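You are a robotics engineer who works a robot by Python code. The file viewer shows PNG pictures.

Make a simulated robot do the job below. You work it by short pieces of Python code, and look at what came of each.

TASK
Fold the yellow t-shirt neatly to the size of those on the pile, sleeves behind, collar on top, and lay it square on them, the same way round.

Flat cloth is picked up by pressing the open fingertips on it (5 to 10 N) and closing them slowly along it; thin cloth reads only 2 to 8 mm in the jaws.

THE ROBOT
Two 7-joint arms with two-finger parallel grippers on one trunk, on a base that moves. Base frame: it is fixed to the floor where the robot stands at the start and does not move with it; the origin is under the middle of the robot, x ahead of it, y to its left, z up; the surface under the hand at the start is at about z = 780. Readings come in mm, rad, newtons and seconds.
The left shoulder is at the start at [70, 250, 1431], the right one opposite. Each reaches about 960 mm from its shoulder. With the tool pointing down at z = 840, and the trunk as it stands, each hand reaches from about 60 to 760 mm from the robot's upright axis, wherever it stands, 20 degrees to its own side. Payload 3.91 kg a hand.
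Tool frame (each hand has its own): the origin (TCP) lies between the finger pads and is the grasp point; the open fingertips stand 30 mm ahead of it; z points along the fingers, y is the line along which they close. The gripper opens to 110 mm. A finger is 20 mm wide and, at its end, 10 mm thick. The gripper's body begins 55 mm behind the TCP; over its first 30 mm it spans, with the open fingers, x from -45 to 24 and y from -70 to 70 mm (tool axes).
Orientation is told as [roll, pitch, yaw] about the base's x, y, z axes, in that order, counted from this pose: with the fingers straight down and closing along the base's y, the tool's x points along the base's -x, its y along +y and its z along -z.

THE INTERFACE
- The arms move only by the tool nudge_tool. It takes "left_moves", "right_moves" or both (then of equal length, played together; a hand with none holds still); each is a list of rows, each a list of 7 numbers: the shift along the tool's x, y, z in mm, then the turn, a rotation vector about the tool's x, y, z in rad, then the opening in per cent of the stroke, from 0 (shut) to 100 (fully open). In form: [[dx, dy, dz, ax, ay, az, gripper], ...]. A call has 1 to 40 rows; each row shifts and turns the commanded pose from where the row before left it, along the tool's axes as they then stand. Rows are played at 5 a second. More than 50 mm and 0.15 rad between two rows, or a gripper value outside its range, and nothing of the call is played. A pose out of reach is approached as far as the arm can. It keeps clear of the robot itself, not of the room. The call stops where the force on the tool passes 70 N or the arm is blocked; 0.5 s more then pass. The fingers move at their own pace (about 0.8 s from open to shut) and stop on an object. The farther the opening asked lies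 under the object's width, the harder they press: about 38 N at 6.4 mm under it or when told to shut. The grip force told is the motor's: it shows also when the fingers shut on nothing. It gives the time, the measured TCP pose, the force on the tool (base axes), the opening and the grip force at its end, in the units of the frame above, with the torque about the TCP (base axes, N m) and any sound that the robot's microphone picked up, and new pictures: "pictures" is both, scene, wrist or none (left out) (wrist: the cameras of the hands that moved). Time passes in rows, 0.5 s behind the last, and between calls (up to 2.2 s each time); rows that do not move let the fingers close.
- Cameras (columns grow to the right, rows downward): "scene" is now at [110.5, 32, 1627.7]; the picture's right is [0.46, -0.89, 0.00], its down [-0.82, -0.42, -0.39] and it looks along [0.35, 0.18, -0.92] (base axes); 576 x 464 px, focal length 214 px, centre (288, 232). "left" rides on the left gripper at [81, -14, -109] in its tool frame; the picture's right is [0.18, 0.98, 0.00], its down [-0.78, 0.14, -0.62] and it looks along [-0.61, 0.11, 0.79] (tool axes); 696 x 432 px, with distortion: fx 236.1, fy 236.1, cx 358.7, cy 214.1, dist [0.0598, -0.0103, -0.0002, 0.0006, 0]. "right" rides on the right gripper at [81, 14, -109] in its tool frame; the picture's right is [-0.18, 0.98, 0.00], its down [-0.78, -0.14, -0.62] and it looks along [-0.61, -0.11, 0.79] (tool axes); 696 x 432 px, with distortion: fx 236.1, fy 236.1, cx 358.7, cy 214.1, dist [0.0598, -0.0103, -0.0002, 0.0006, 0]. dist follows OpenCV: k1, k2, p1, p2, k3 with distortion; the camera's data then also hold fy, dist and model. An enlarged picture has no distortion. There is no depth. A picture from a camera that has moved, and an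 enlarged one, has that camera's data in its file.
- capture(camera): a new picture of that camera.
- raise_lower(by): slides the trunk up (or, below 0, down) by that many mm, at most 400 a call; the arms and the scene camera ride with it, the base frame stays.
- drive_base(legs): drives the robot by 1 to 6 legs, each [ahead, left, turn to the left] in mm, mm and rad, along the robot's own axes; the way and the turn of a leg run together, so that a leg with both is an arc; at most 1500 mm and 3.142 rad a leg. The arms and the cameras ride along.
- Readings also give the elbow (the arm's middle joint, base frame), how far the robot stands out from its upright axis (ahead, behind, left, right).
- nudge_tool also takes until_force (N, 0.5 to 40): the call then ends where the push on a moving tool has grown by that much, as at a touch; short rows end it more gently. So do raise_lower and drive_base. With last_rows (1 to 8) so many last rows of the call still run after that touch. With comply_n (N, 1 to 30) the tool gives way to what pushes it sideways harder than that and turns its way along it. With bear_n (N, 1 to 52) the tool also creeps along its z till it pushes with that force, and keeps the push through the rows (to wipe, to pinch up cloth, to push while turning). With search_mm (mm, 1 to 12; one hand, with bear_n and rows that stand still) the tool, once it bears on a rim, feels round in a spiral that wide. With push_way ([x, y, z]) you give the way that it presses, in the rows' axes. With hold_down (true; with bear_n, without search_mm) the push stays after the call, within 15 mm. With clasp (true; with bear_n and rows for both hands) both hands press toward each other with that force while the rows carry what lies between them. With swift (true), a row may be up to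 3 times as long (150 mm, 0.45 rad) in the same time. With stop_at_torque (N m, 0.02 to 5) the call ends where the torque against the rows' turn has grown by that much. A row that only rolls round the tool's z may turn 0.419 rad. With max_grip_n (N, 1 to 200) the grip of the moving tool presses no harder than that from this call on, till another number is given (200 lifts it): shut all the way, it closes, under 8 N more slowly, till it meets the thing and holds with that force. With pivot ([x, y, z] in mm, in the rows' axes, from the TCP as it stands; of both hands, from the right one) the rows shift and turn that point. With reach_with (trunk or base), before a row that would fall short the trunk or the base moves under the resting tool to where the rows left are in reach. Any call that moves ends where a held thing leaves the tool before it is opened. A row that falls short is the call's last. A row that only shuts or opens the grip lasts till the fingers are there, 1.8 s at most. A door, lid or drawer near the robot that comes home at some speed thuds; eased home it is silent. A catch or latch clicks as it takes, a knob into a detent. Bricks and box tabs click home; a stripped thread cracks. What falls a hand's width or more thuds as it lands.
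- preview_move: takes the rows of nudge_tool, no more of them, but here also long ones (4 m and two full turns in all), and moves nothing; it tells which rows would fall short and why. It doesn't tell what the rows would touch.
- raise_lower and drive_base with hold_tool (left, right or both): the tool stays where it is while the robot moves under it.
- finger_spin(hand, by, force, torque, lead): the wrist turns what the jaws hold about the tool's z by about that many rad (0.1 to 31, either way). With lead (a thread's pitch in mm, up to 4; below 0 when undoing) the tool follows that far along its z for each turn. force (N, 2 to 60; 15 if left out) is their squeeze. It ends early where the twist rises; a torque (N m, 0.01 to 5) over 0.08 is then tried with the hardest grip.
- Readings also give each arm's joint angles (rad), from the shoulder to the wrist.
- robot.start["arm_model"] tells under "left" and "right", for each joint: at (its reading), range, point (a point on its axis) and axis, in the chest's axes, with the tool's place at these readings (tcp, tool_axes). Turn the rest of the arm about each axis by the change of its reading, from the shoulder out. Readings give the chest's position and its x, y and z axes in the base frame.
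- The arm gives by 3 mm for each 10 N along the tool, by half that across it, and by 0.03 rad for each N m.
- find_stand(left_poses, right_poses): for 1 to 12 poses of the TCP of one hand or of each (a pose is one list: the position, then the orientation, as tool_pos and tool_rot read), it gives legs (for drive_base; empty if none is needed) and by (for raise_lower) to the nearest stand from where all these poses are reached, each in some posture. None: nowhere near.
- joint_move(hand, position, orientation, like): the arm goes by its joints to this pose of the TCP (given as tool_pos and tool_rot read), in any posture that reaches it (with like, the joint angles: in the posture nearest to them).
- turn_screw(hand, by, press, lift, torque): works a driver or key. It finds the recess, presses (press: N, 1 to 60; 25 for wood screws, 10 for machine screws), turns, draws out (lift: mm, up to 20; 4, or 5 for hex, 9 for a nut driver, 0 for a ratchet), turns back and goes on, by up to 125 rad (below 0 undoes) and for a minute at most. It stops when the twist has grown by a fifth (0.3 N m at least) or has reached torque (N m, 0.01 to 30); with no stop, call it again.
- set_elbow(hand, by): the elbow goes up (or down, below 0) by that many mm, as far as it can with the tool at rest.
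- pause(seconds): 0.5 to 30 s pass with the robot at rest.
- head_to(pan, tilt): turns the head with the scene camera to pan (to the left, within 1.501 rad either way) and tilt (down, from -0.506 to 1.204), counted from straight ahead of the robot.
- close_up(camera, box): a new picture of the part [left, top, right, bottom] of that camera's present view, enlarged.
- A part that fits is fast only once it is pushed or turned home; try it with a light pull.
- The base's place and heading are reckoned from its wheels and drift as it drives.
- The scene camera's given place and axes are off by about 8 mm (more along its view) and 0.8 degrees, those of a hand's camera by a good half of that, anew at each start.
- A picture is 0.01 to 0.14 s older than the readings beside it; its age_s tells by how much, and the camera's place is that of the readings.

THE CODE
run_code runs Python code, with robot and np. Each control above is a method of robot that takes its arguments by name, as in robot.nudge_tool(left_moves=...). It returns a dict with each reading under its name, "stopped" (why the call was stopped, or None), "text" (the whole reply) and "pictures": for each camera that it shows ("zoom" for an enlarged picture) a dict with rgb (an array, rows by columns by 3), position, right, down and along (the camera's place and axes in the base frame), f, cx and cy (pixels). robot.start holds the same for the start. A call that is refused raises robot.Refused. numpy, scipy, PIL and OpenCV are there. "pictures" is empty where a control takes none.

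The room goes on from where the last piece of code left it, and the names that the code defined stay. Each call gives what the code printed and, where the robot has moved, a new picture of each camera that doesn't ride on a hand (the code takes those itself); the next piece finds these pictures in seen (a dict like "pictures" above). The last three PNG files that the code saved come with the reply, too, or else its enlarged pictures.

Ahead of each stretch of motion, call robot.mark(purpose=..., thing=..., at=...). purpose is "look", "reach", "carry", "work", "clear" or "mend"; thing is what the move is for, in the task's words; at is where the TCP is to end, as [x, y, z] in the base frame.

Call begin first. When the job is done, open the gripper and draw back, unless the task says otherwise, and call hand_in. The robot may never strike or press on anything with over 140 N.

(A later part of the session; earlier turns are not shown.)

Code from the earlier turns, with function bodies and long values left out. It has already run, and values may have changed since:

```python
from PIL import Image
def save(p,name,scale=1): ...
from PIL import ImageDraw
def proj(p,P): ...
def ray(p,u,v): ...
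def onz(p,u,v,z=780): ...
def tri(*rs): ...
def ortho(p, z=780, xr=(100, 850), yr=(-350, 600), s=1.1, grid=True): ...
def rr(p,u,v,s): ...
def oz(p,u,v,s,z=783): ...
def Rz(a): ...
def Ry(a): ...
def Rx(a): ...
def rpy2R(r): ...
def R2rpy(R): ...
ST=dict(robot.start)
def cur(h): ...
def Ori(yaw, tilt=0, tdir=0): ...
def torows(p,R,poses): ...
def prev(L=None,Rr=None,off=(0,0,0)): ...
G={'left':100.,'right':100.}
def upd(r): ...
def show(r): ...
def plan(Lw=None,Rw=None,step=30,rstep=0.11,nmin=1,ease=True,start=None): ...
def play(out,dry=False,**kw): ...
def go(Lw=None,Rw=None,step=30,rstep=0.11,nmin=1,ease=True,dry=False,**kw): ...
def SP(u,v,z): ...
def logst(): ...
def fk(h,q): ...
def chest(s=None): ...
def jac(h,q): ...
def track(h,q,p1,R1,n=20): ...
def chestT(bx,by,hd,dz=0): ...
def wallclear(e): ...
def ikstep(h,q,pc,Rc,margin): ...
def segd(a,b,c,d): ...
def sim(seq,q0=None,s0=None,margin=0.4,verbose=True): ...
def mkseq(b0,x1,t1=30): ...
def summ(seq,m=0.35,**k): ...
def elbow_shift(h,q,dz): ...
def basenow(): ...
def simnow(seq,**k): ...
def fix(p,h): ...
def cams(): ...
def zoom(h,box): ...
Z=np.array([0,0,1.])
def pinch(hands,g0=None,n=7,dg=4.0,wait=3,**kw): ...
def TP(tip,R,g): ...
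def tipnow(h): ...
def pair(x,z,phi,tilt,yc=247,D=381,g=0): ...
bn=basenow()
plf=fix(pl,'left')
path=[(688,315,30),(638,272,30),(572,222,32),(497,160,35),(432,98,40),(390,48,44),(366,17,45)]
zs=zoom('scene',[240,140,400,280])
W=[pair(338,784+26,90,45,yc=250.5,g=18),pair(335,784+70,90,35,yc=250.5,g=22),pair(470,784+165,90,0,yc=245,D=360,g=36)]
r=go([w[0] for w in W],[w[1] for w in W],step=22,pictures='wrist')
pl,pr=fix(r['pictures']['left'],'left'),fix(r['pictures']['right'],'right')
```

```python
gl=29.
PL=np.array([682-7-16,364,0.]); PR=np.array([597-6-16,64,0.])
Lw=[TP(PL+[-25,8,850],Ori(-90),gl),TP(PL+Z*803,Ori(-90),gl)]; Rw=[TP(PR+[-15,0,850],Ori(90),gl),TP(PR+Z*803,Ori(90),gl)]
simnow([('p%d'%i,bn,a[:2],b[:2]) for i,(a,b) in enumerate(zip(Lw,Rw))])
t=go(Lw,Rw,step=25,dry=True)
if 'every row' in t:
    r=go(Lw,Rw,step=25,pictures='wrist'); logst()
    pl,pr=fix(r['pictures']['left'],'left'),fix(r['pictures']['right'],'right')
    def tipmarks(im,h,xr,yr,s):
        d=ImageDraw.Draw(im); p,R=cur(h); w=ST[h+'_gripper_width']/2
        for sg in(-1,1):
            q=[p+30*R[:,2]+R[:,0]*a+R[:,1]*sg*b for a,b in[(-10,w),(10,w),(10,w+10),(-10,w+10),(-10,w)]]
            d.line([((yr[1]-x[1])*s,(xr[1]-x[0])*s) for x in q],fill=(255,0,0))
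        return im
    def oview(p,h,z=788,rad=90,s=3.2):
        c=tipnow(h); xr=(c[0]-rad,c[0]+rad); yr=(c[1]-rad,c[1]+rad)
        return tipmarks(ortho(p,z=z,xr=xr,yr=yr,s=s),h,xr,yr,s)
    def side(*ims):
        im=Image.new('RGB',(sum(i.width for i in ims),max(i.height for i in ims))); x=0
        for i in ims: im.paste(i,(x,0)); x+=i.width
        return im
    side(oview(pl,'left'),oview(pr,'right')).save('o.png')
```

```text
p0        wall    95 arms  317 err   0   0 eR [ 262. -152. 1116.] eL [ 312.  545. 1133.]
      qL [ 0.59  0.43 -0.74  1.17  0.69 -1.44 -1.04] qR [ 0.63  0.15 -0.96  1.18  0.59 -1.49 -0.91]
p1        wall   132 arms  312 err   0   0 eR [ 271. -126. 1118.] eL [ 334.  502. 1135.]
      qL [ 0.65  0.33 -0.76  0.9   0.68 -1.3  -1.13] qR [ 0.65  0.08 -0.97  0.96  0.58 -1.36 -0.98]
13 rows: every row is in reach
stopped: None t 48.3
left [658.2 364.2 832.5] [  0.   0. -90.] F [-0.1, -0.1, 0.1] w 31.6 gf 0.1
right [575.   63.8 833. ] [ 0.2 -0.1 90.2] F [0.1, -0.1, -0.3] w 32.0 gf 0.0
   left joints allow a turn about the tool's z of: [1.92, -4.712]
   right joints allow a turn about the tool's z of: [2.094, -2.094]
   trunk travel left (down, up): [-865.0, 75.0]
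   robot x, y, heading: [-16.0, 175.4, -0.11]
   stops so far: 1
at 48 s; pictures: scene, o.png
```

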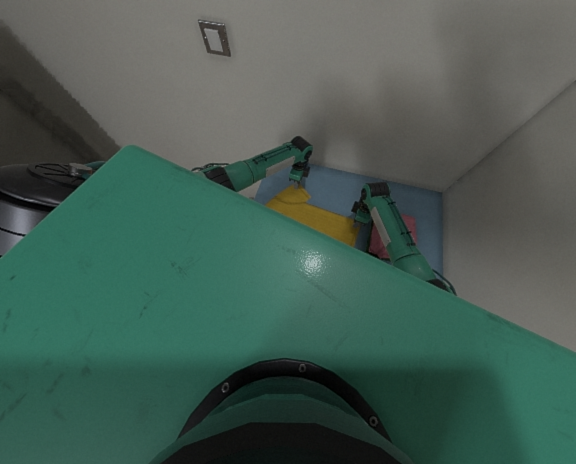

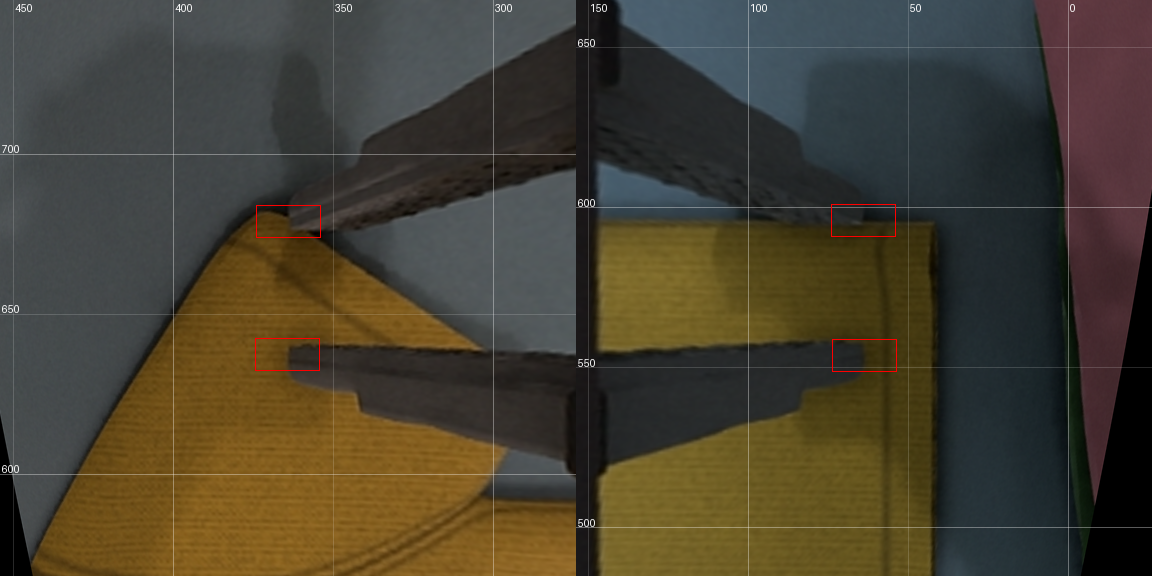

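```python
PL=np.array([654.5,370,0.]); PR=np.array([572,63,0.])
r=go([TP(PL+Z*787,Ori(-90),gl)],[TP(PR+Z*788,Ori(90),gl)],step=5,ease=False)
def pinch2(dirs,g0,n=7,dg=3.6,wait=3,frac=1.0,**kw):
    """dirs: hand -> base direction in which the TCP slides as the jaws close (keeps the finger on that side still)"""
    gs=[g0]*wait+list(np.arange(g0-dg,dg*0.9,-dg))+[0,0,0]
    a={}
    for h,d in dirs.items():
        R=cur(h)[1]; rows=[]; w0=g0*1.1
        for g in gs:
            w=max(g*1.1,4.); s=R.T@(np.array(d,float)*(w0-w)/2*frac); w0=w
            rows.append([float(s[0]),float(s[1]),0,0,0,0,float(g)])
        a[h+'_moves']=rows
    r=upd(robot.nudge_tool(**a,bear_n=n,**kw))
    for h in dirs: G[h]=0.
    show(r); return r
robot.mark(purpose='work',thing='pinch up the sleeve tip and hem corner of the yellow t-shirt',at=[558,63,815])
r=pinch2({'left':(-1,0,0),'right':(-1,0,0)},gl,pictures='wrist'); logst()
side(Image.fromarray(zoom('left',[270,110,450,230])['rgb']),Image.fromarray(zoom('right',[270,110,450,230])['rgb'])).save('o.png')
```

```text
stopped: None t 49.6
left [655.3 369.3 816.6] [  0.   0. -90.] F [0.0, 0.0, 0.3] w 31.6 gf 0.1
right [572.1  62.8 817.8] [-0.2 -0.2 89.6] F [0.1, -0.4, 0.0] w 32.0 gf 0.0
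   left joints allow a turn about the tool's z of: [1.92, -4.712]
   right joints allow a turn about the tool's z of: [2.094, -2.094]
   trunk travel left (down, up): [-865.0, 75.0]
   robot x, y, heading: [-16.0, 175.4, -0.11]
   stops so far: 1
stopped: None t 57.1
left [642.3 368.5 814. ] [  0.3   0.1 -89.9] F [1.0, 1.2, 5.8] w 2.2 gf 16.1
right [559.3  63.9 815.1] [-0.1 -0.2 89.8] F [-0.6, 0.4, 8.1] w 2.4 gf 16.8
   left joints allow a turn about the tool's z of: [1.92, -4.712]
   right joints allow a turn about the tool's z of: [2.094, -2.269]
   trunk travel left (down, up): [-865.0, 75.0]
   robot x, y, heading: [-16.0, 175.4, -0.11]
   stops so far: 1
at 57 s; pictures: scene, o.png
```

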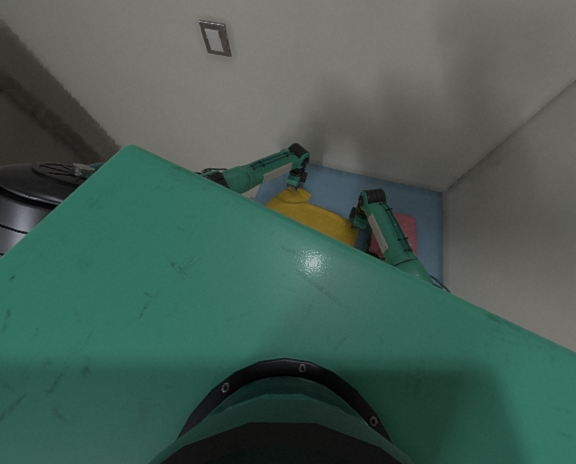

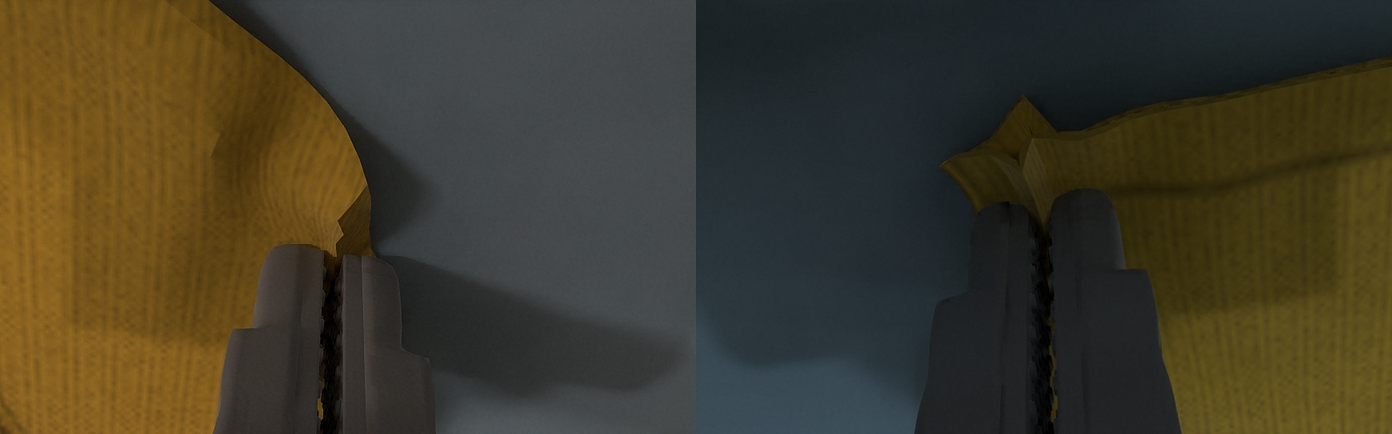

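```python
def w2(l,r_,tilt,g=0): return TP([l[0],369,785+l[1]],Ori(-90,tilt,0),g),TP([r_[0],63.5,785+r_[1]],Ori(90,tilt,0),g)
W=[w2((636,16),(556,8),2),w2((610,62),(544,26),10),w2((545,106),(519,42),22)]
robot.mark(purpose='work',thing='fold the second side of the yellow t-shirt onto its back',at=[470,63,822])
r=go([w[0] for w in W],[w[1] for w in W],step=16,pictures='wrist'); logst()
pl,pr=fix(r['pictures']['left'],'left'),fix(r['pictures']['right'],'right'); save(pl,'l.png',1.5); save(pr,'r.png',1.5)
save(zoom('scene',[240,140,400,280]),'z.png',1.5)
```

```text
stopped: None t 60.0
left [533.4 371.  915.8] [ 21.7  -0.4 -90.4] F [-0.3, 0.4, -0.3] w 2.0 gf 15.3
right [506.2  63.1 851.2] [-22.    0.1  89.9] F [0.2, -0.3, -0.3] w 2.4 gf 15.7
   left joints allow a turn about the tool's z of: [3.491, -2.793]
   right joints allow a turn about the tool's z of: [1.745, -3.491]
   trunk travel left (down, up): [-865.0, 75.0]
   robot x, y, heading: [-16.0, 175.4, -0.11]
   stops so far: 1
at 61 s; pictures: scene, l.png, r.png, z.png
```

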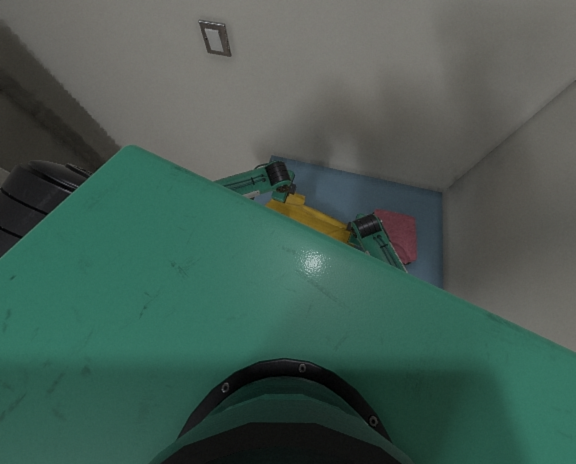

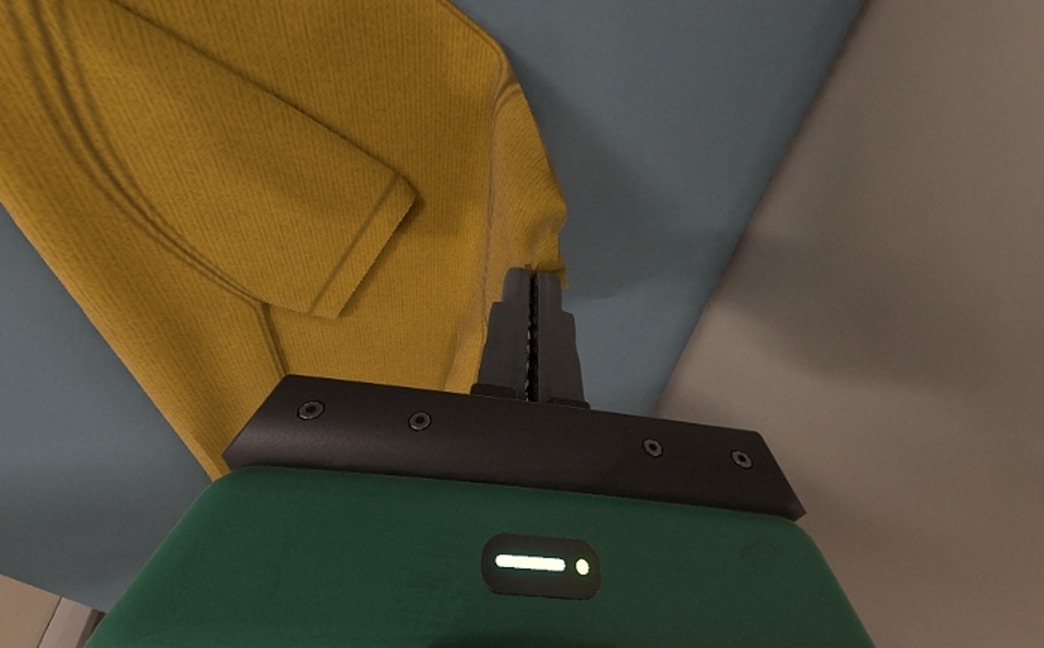

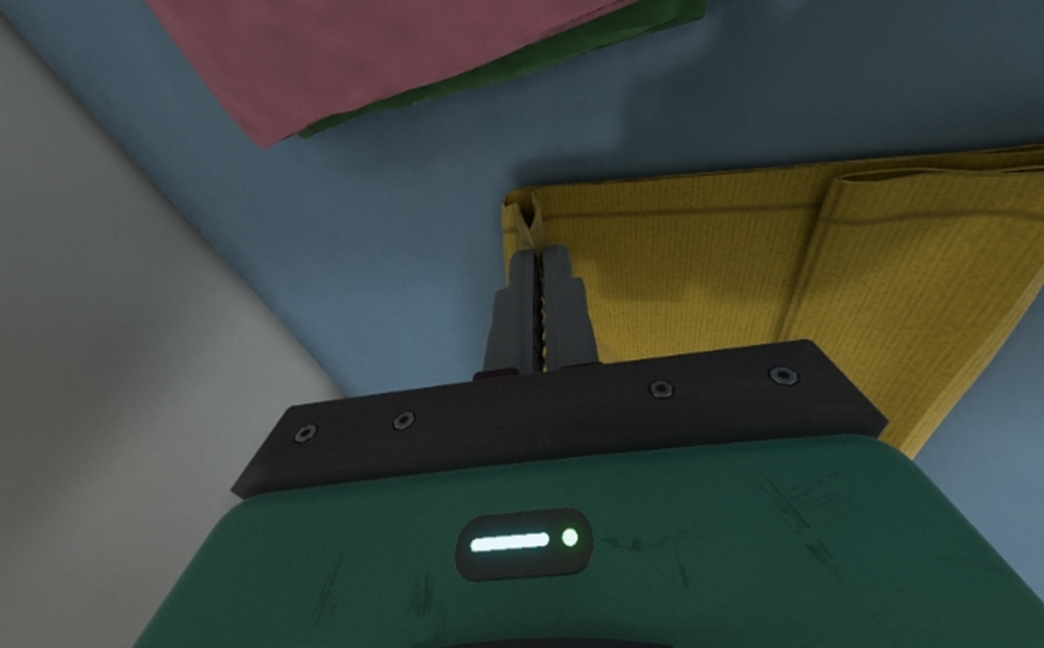

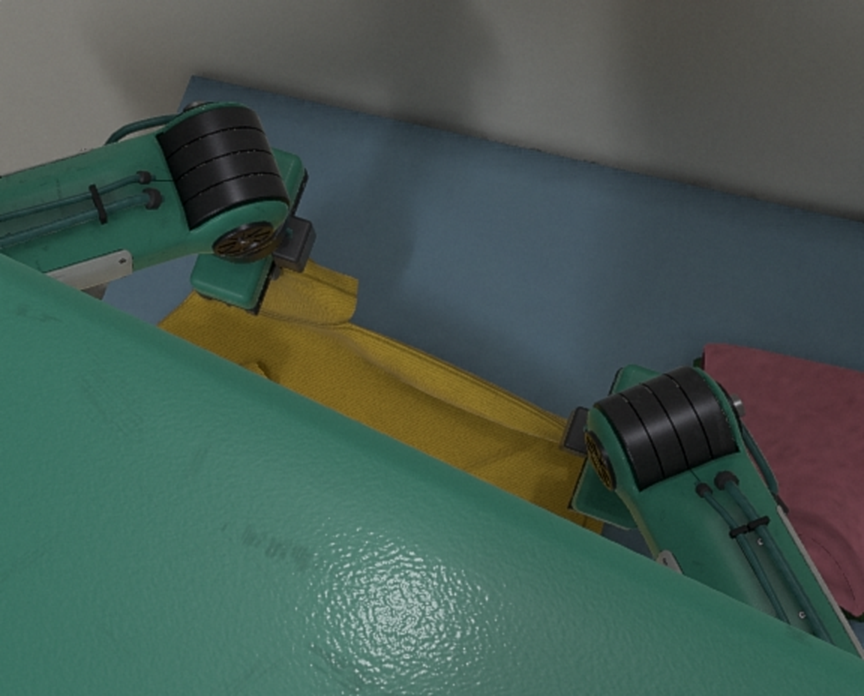

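```python
print(ST['t'],tipnow('left'),tipnow('right'))
side(Image.fromarray(zoom('left',[230,10,450,230])['rgb']),Image.fromarray(zoom('right',[290,100,430,200])['rgb'])).save('o.png')
side(ortho(pl,z=788,xr=(300,650),yr=(200,520),s=2),ortho(pr,z=788,xr=(300,650),yr=(0,250),s=2)).save('o2.png')
```

```text
60.0 [544.498 370.736 887.93 ] [517.439  63.024 823.385]
at 64 s; pictures: o.png, o2.png
```

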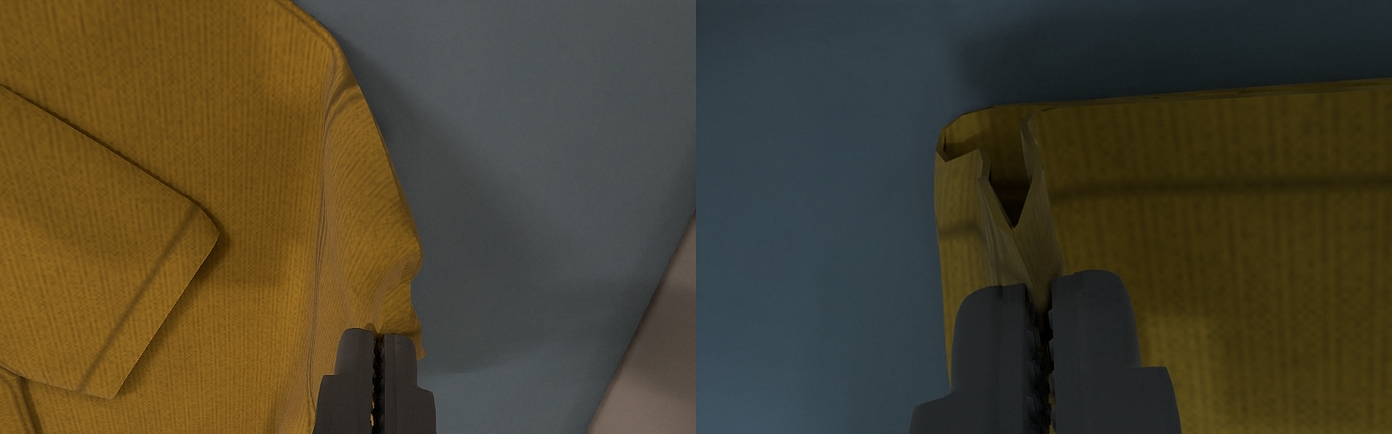

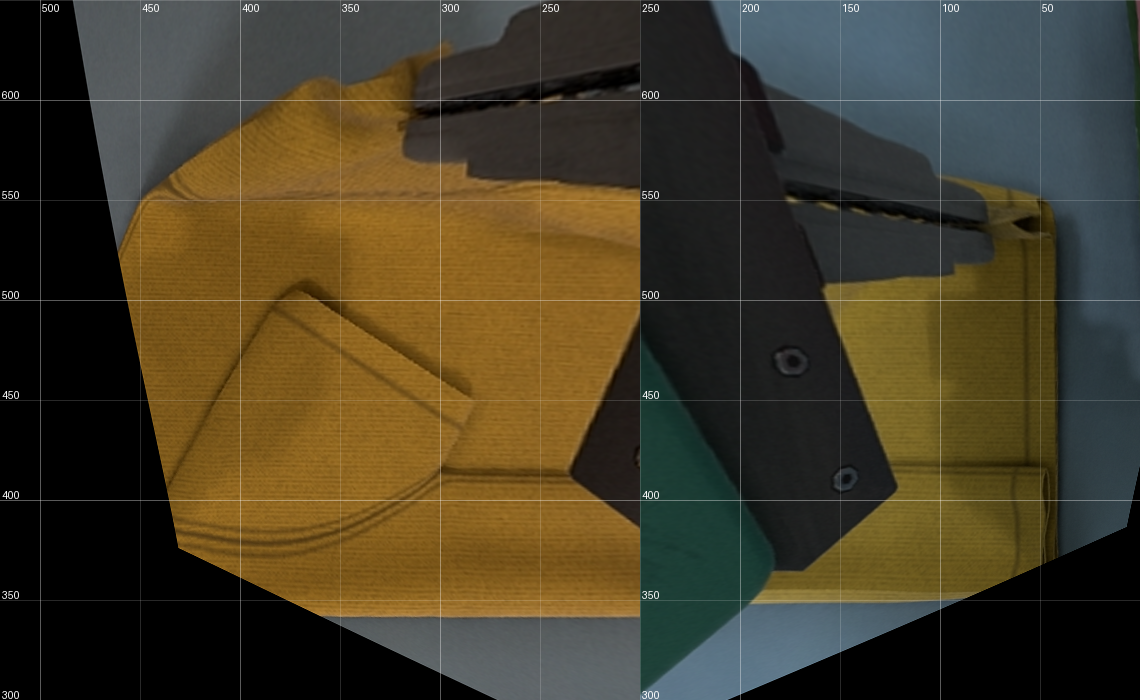

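```python
def w2(l,r_,tilt,g=0): return TP([l[0],371,785+l[1]],Ori(-90,tilt,0),g),TP([r_[0],61.5,785+r_[1]],Ori(90,tilt,0),g)
W=[w2((482,112),(497,50),32),w2((425,82),(477,42),41),w2((394,44),(468,28),47),w2((386,28),(466,20),48)]
simnow([('p%d'%i,bn,w[0][:2],w[1][:2]) for i,w in enumerate(W)])
robot.mark(purpose='work',thing='fold the second side of the yellow t-shirt onto its back',at=list(W[-1][1][0]))
r=go([w[0] for w in W],[w[1] for w in W],step=16,pictures='wrist'); logst()
pl,pr=fix(r['pictures']['left'],'left'),fix(r['pictures']['right'],'right'); save(pl,'l.png',1.5); save(pr,'r.png',1.5)
zs=zoom('scene',[240,140,400,280]); ortho(zs,z=790,xr=(440,720),yr=(-220,520),s=1.6).save('z.png')
```

```text
p0        wall   114 arms  310 err   0   0 eR [ 105. -185. 1051.] eL [ 137.  660. 1121.]
      qL [ 0.05  0.71 -0.73  1.99  0.07 -1.2  -0.54] qR [ 0.2   0.27 -0.88  1.62 -0.08 -1.14 -0.73]
p1        wall   113 arms  310 err   0   0 eR [  66. -190. 1047.] eL [  71.  664. 1119.]
      qL [-0.16  0.7  -0.75  2.01 -0.3  -1.05 -0.35] qR [ 0.11  0.3  -0.9   1.64 -0.3  -1.   -0.6 ]
p2        wall   113 arms  310 err   0   0 eR [  44. -187. 1044.] eL [  30.  651. 1112.]
      qL [-0.27  0.65 -0.76  1.9  -0.6  -0.91 -0.19] qR [ 0.05  0.3  -0.9   1.6  -0.49 -0.89 -0.49]
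p3        wall   120 arms  312 err   0   0 eR [  40. -184. 1043.] eL [  22.  645. 1109.]
      qL [-0.29  0.62 -0.76  1.86 -0.68 -0.88 -0.13] qR [ 0.04  0.29 -0.9   1.58 -0.54 -0.86 -0.45]
stopped: None t 67.2
left [362.7 370.3 832.9] [ 48.    0.1 -89.8] F [-0.2, 1.0, 0.0] w 2.0 gf 15.7
right [444.   60.7 825.3] [-48.   0.  90.] F [0.2, -0.3, 0.0] w 2.4 gf 16.5
   left joints allow a turn about the tool's z of: [3.84, -2.967]
   right joints allow a turn about the tool's z of: [1.745, -3.84]
   trunk travel left (down, up): [-865.0, 75.0]
   robot x, y, heading: [-16.0, 175.4, -0.11]
   stops so far: 1
at 68 s; pictures: scene, l.png, r.png, z.png
```

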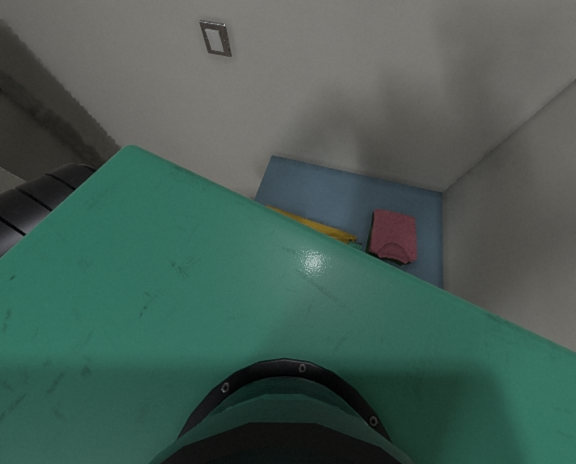

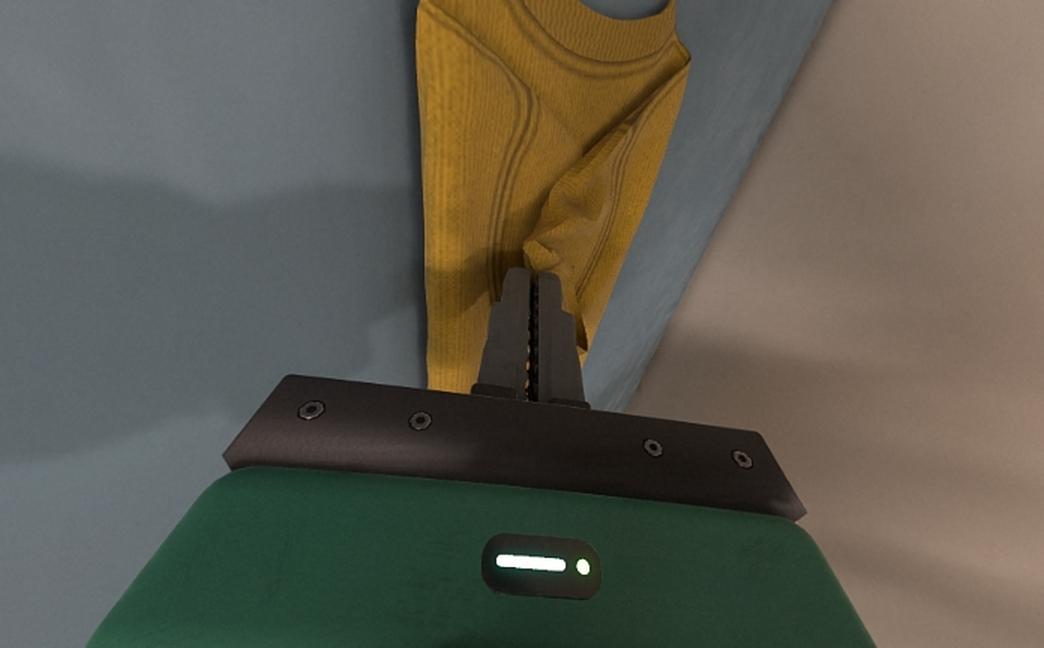

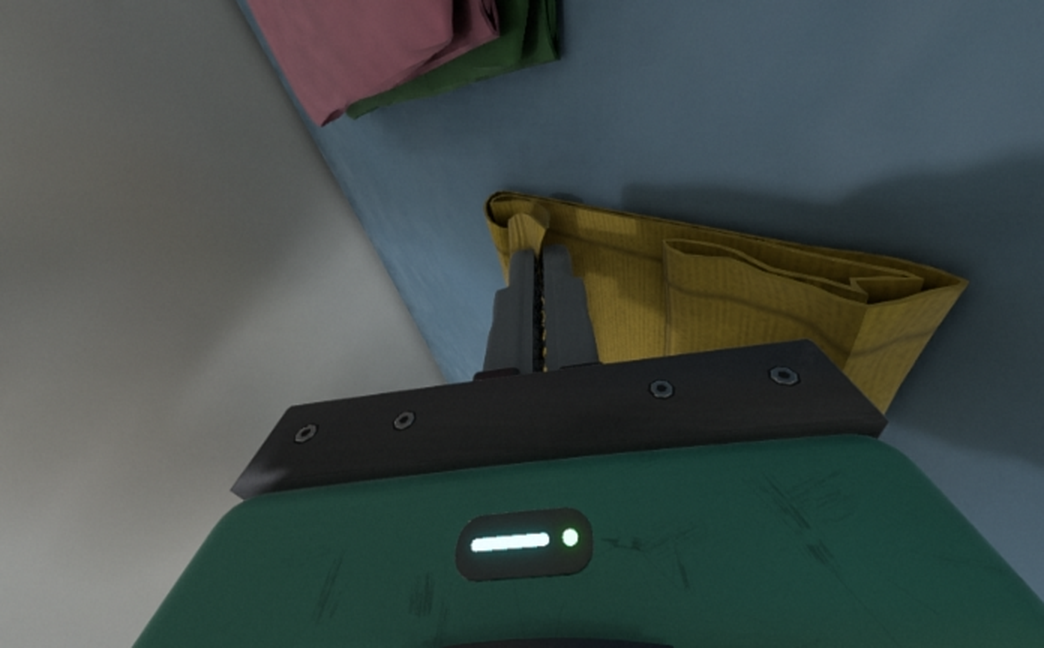

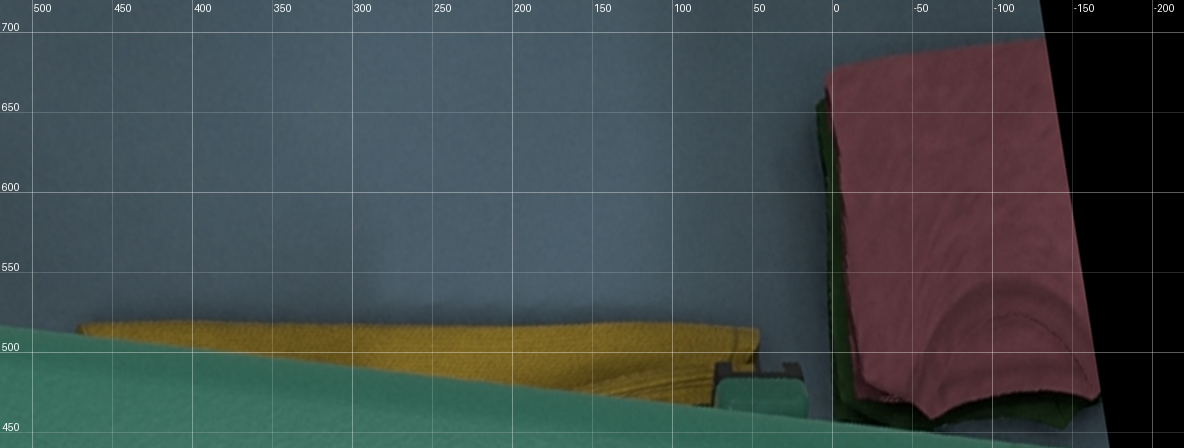

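```python
robot.mark(purpose='clear',thing='let go of the second side of the yellow t-shirt',at=[440,70,960])
W=[w2((384,31),(464,23),48,16)]
r=go([w[0] for w in W],[w[1] for w in W],nmin=3,ease=False)
W=[w2((360,40),(444,32),48,16),w2((352,80),(432,72),36,22),(TP([415,395,960],Ori(-90),30),TP([470,70,945],Ori(90),30))]
simnow([('p%d'%i,bn,w[0][:2],w[1][:2]) for i,w in enumerate(W)])
r=go([w[0] for w in W],[w[1] for w in W],step=22,pictures='wrist'); logst()
pl,pr=fix(r['pictures']['left'],'left'),fix(r['pictures']['right'],'right')
side(ortho(pl,z=790,xr=(300,570),yr=(170,520),s=2),ortho(pr,z=790,xr=(300,570),yr=(0,300),s=2)).save('o2.png')
save(zoom('left',[230,60,480,280]),'l.png',1.5); save(zoom('right',[260,40,500,260]),'r.png',1.5)
```

```text
stopped: None t 68.4
left [362.5 371.4 835.5] [ 47.8   0.1 -89.8] F [-0.4, 1.3, -0.3] w 18.0 gf 0.0
right [442.   62.5 828.3] [-47.8   0.   90. ] F [0.2, -0.6, -0.2] w 17.3 gf 0.2
   left joints allow a turn about the tool's z of: [3.84, -2.967]
   right joints allow a turn about the tool's z of: [1.745, -3.84]
   trunk travel left (down, up): [-865.0, 75.0]
   robot x, y, heading: [-16.1, 175.4, -0.11]
   stops so far: 1
p0        wall   116 arms  312 err   0   0 eR [  22. -192. 1045.] eL [   9.  655. 1119.]
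      qL [-0.34  0.65 -0.77  1.92 -0.72 -0.91 -0.11] qR [-0.01  0.32 -0.9   1.65 -0.55 -0.89 -0.46]
p1        wall   102 arms  314 err   0   0 eR [  44. -204. 1049.] eL [  38.  679. 1134.]
      qL [-0.28  0.74 -0.78  2.11 -0.32 -1.11 -0.32] qR [ 0.05  0.34 -0.9   1.82 -0.23 -1.17 -0.66]
p2        wall   103 arms  317 err   0   0 eR [ 209. -182. 1089.] eL [ 180.  680. 1150.]
      qL [ 0.19  0.79 -0.64  2.09  0.75 -1.69 -0.65] qR [ 0.48  0.23 -0.86  1.69  0.53 -1.82 -0.78]
stopped: None t 72.1
left [413.8 394.5 990.2] [  0.2  -0.2 -90.3] F [0.1, 0.3, 0.0] w 32.1 gf 0.0
right [469.2  69.7 974.4] [-0.2 -0.1 90.2] F [0.0, -0.3, -0.1] w 31.8 gf 0.1
   left joints allow a turn about the tool's z of: [2.618, -4.189]
   right joints allow a turn about the tool's z of: [1.571, -2.618]
   trunk travel left (down, up): [-865.0, 75.0]
   robot x, y, heading: [-16.0, 175.4, -0.11]
   stops so far: 1
at 72 s; pictures: scene, o2.png, l.png, r.png
```

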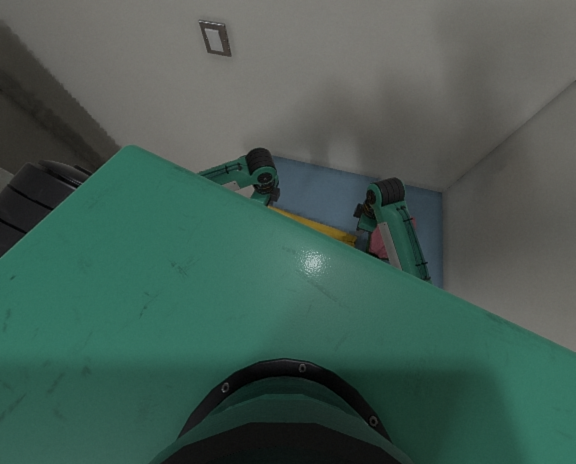

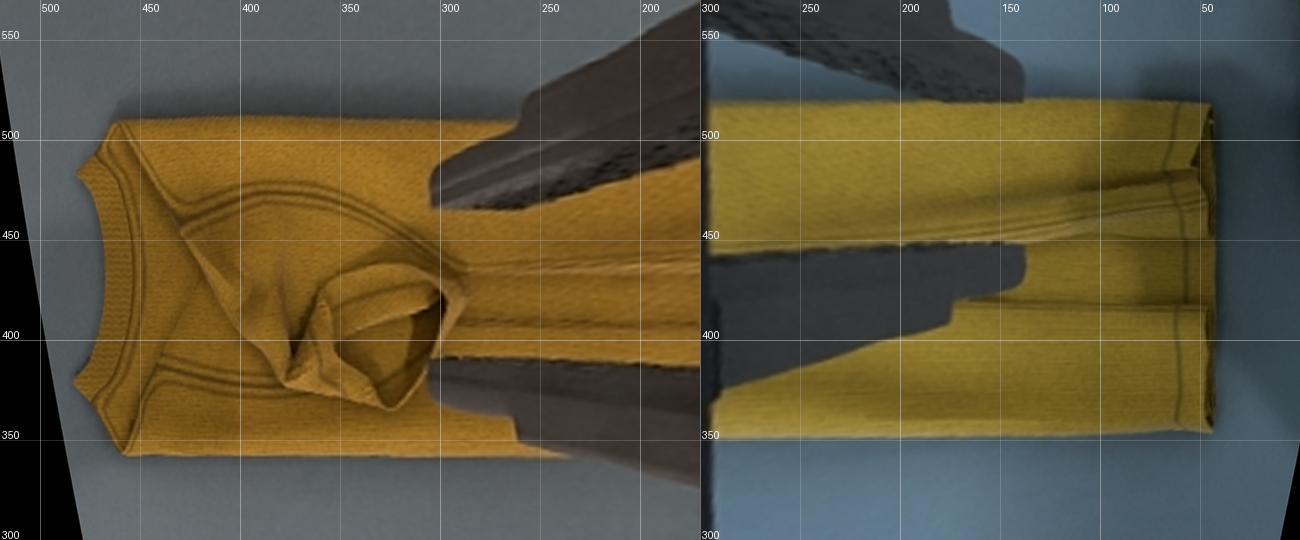

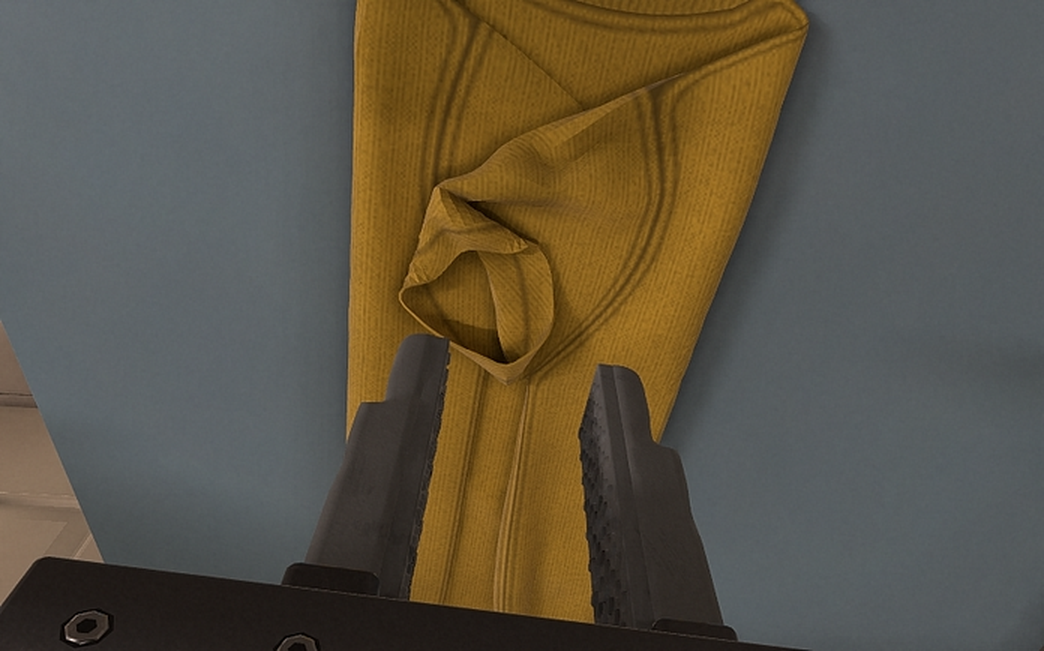

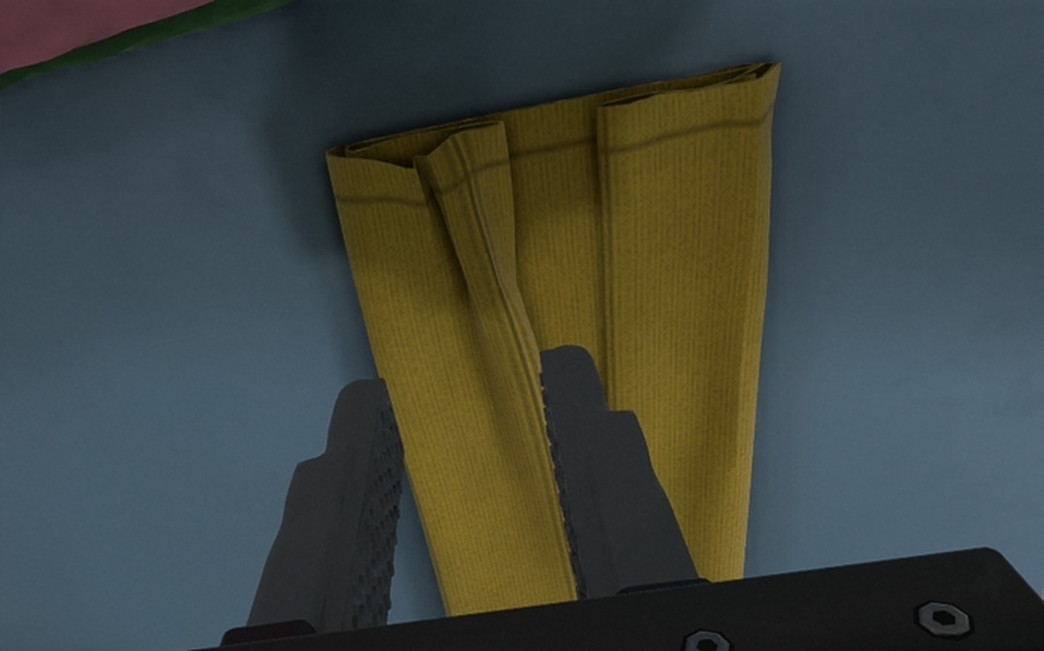

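```python
zl1=zoom('left',[230,60,480,280])
Lw=[TP([458,347,850],Ori(15,20,15),22)]
simnow([('p',bn,Lw[0][:2],cur('right'))])
t=go(Lw,None,step=25,rstep=.14,dry=True)
if 'every row' in t:
    robot.mark(purpose='reach',thing='curled cuff of the yellow t-shirt sleeve',at=[448,344,823])
    r=go(Lw,None,step=25,rstep=.14,pictures='wrist'); logst()
    pl=fix(r['pictures']['left'],'left'); zl2=zoom('left',[230,40,480,260]); save(zl2,'l.png',1.5)
    ortho(pl,z=795,xr=(300,570),yr=(200,500),s=3).save('o.png')
```

```text
p         wall    48 arms  271 err   0   0 eR [ 258. -234. 1142.] eL [  53.  489. 1039.]
      qL [-0.14  0.19 -0.31  1.86 -0.09 -1.41  0.73] qR [ 0.69  0.36 -1.15  1.69  0.77 -1.67 -0.57]
16 rows: every row is in reach
stopped: None t 75.8
left [448.7 344.5 877.8] [  0.5 -19.9  14.8] F [-0.2, 0.3, 0.1] w 23.1 gf 0.0
right [469.2  69.2 974.3] [-0.2 -0.1 90.2] F [0.1, -0.3, 0.0] w 31.8 gf 0.0
   left joints allow a turn about the tool's z of: [5.411, -1.047]
   trunk travel left (down, up): [-865.0, 75.0]
   robot x, y, heading: [-16.0, 175.4, -0.11]
   stops so far: 1
at 76 s; pictures: scene, l.png, o.png
```

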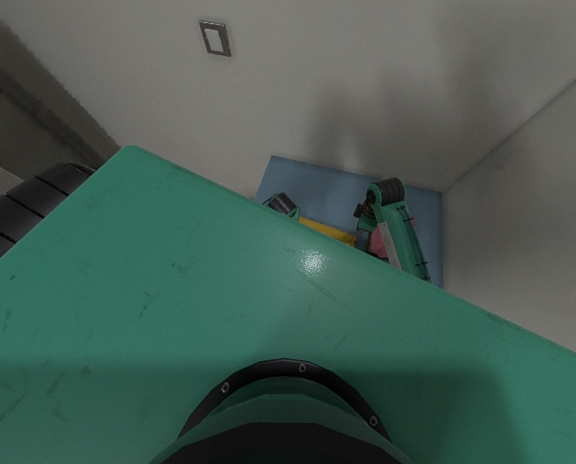

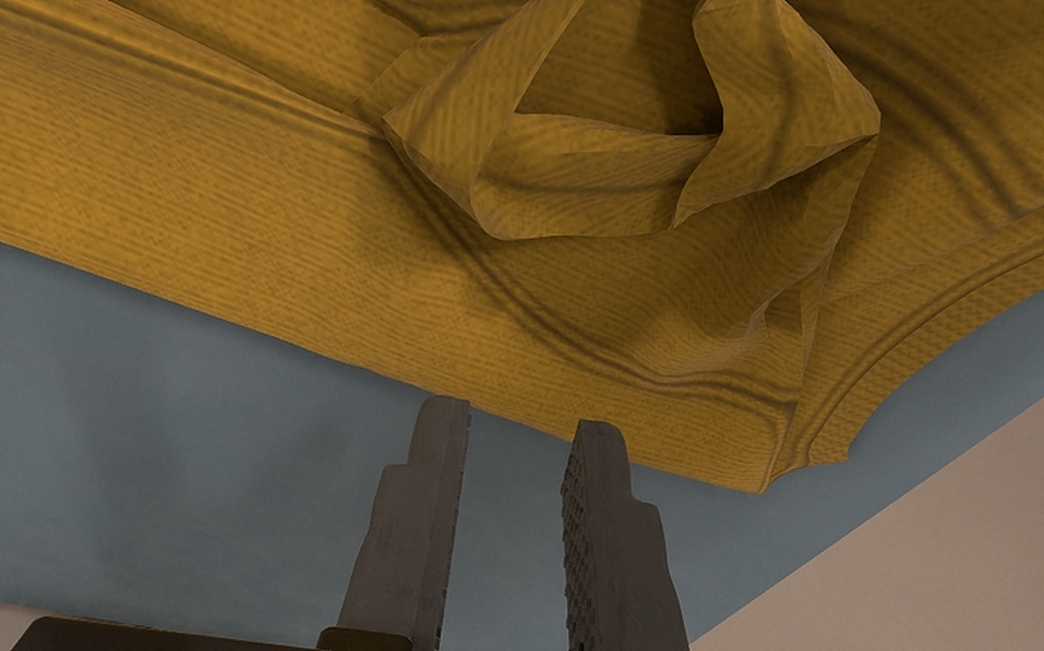

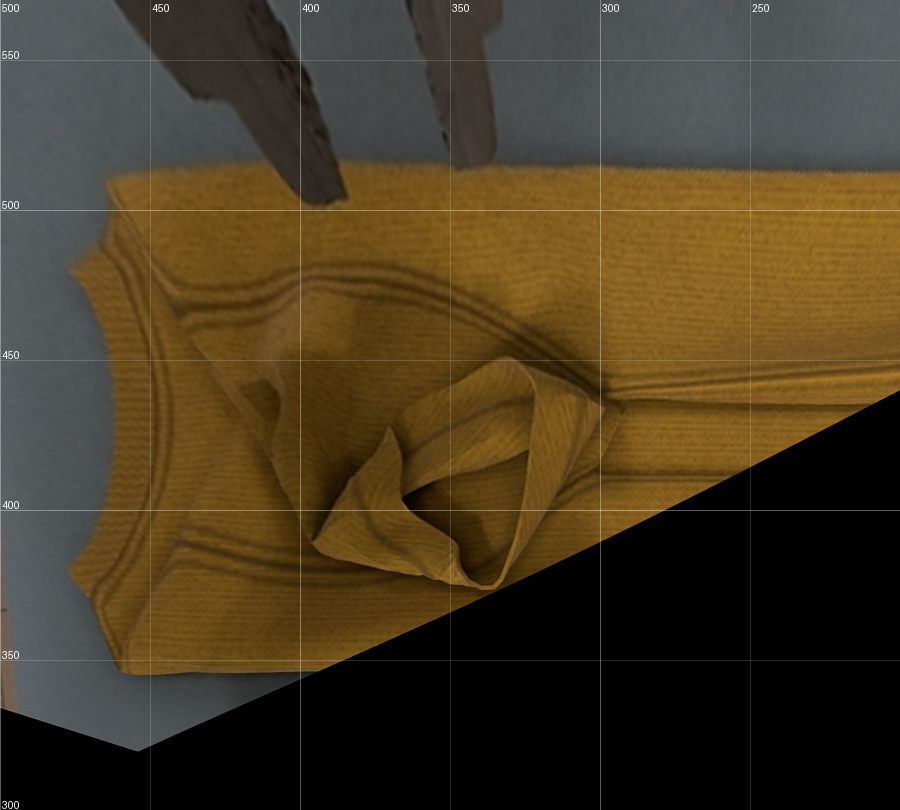

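```python
for n,a,b in[('tip',(527,246),(674,228)),('foldpt',(440,187),(879,135)),('cufflow',(507,384),(384,122)),('shoulder',(807,25),(762,492)),('armpit',(533,375),(380,140)),('seamtop',(645,92),(795,403)),('backedge',(554,305),(500,239))]:
    print(n,tri(rr(zl1,*a,1.5),rr(zl2,*b,1.5)))
```

```text
tip (array([420.071, 365.208, 808.037]), [0.9, 0.9])
foldpt (array([382.139, 385.456, 813.988]), [1.0, 1.0])
cufflow (array([421.602, 299.641, 814.824]), [0.9, 0.9])
shoulder (array([506.472, 461.901, 797.791]), [0.3, 0.3])
armpit (array([433.879, 299.51 , 802.548]), [0.5, 0.5])
seamtop (array([453.868, 430.777, 806.664]), [1.3, 1.3])
backedge (array([440.246, 334.452, 802.985]), [5.1, 5.1])
at 76 s; pictures: none, as the robot has not moved
```

```python
Lw=[TP([459,350,812],Ori(14,12,14),22),TP([454,349,796],Ori(14,12,14),22),TP([440,346,795],Ori(14,12,14),22),TP([378,333,795],Ori(14,16,14),22),TP([358,329,803],Ori(14,18,14),22),TP([352,322,850],Ori(10,12,14),26),TP([365,300,905],Ori(0,0,0),32)]
t=go(Lw,None,step=11,dry=True)
if 'every row' in t:
    robot.mark(purpose='work',thing='smooth the sleeve cuff of the yellow t-shirt flat',at=[365,300,935])
    r=go(Lw,None,step=11,pictures='wrist'); logst()
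    pl=fix(r['pictures']['left'],'left'); save(pl,'l.png',1.5)
    ortho(pl,z=795,xr=(300,570),yr=(200,500),s=3).save('o.png')
```

```text
27 rows: every row is in reach
stopped: None t 82.3
left [365.1 300.7 935.4] [ 0.  -0.3 -0.1] F [-0.1, 0.2, 0.3] w 35.0 gf 0.0
right [469.1  69.2 974.3] [-0.2 -0.1 90.2] F [0.0, -0.4, 0.0] w 31.8 gf 0.0
   left joints allow a turn about the tool's z of: [5.061, -1.047]
   trunk travel left (down, up): [-865.0, 75.0]
   robot x, y, heading: [-16.0, 175.4, -0.11]
   stops so far: 1
at 82 s; pictures: scene, l.png, o.png
```

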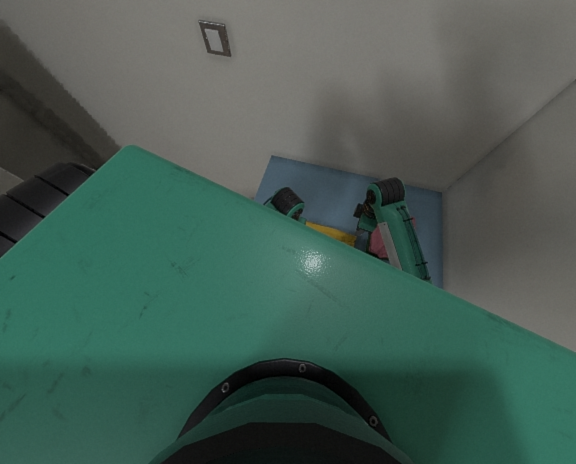

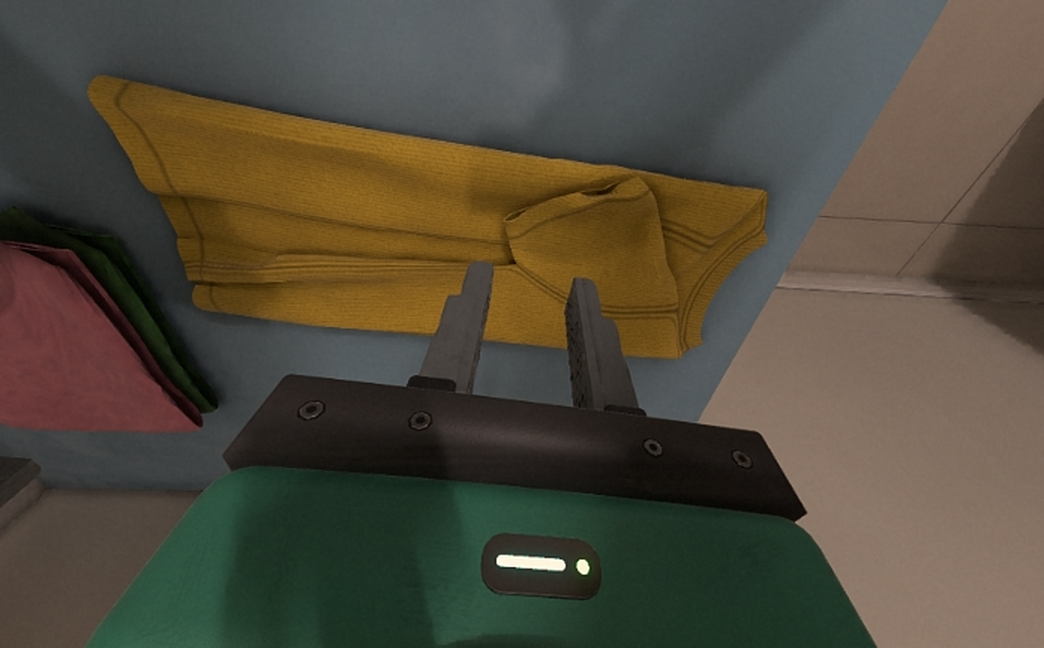

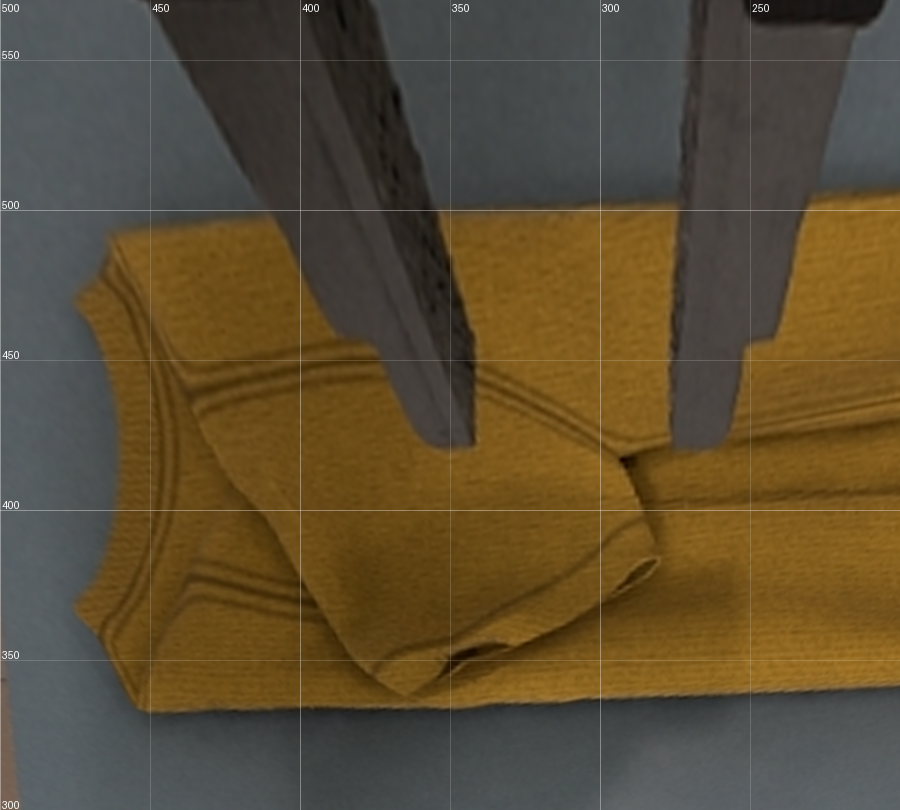

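```python
g0=75.
c=np.array([413.5,409,0])
Lw=[TP([400,385,880],Ori(-55),60),TP(c+Z*835,Ori(-88),g0),TP(c+Z*812,Ori(-88),g0)]
simnow([('p',bn,Lw[-1][:2],cur('right'))])
t=go(Lw,None,step=20,rstep=.14,dry=True)
if 'every row' in t:
    robot.mark(purpose='mend',thing='widen the collar end of the yellow t-shirt to the size of the pile',at=[413,409,820])
    r=go(Lw,None,step=20,rstep=.14,pictures='wrist'); logst()
    pl=fix(r['pictures']['left'],'left'); save(pl,'l.png',1.5)
    oview(pl,'left',z=792,rad=120,s=3.5).save('o.png')
```

```text
p         wall    48 arms  261 err   0   0 eR [ 257. -235. 1142.] eL [ 151.  656. 1120.]
      qL [ 0.09  0.7  -0.71  1.76  0.6  -1.38 -0.75] qR [ 0.69  0.36 -1.15  1.7   0.77 -1.67 -0.57]
15 rows: every row is in reach
stopped: None t 86.3
left [412.7 408.8 841.6] [ -0.2  -0.1 -87.9] F [0.2, 0.2, 0.1] w 82.1 gf 0.1
right [469.3  70.  974.2] [-0.2 -0.1 90.2] F [0.1, -0.4, 0.0] w 31.8 gf 0.0
   left joints allow a turn about the tool's z of: [2.618, -3.142]
   trunk travel left (down, up): [-865.0, 75.0]
   robot x, y, heading: [-16.0, 175.4, -0.11]
   stops so far: 1
at 86 s; pictures: scene, l.png, o.png
```

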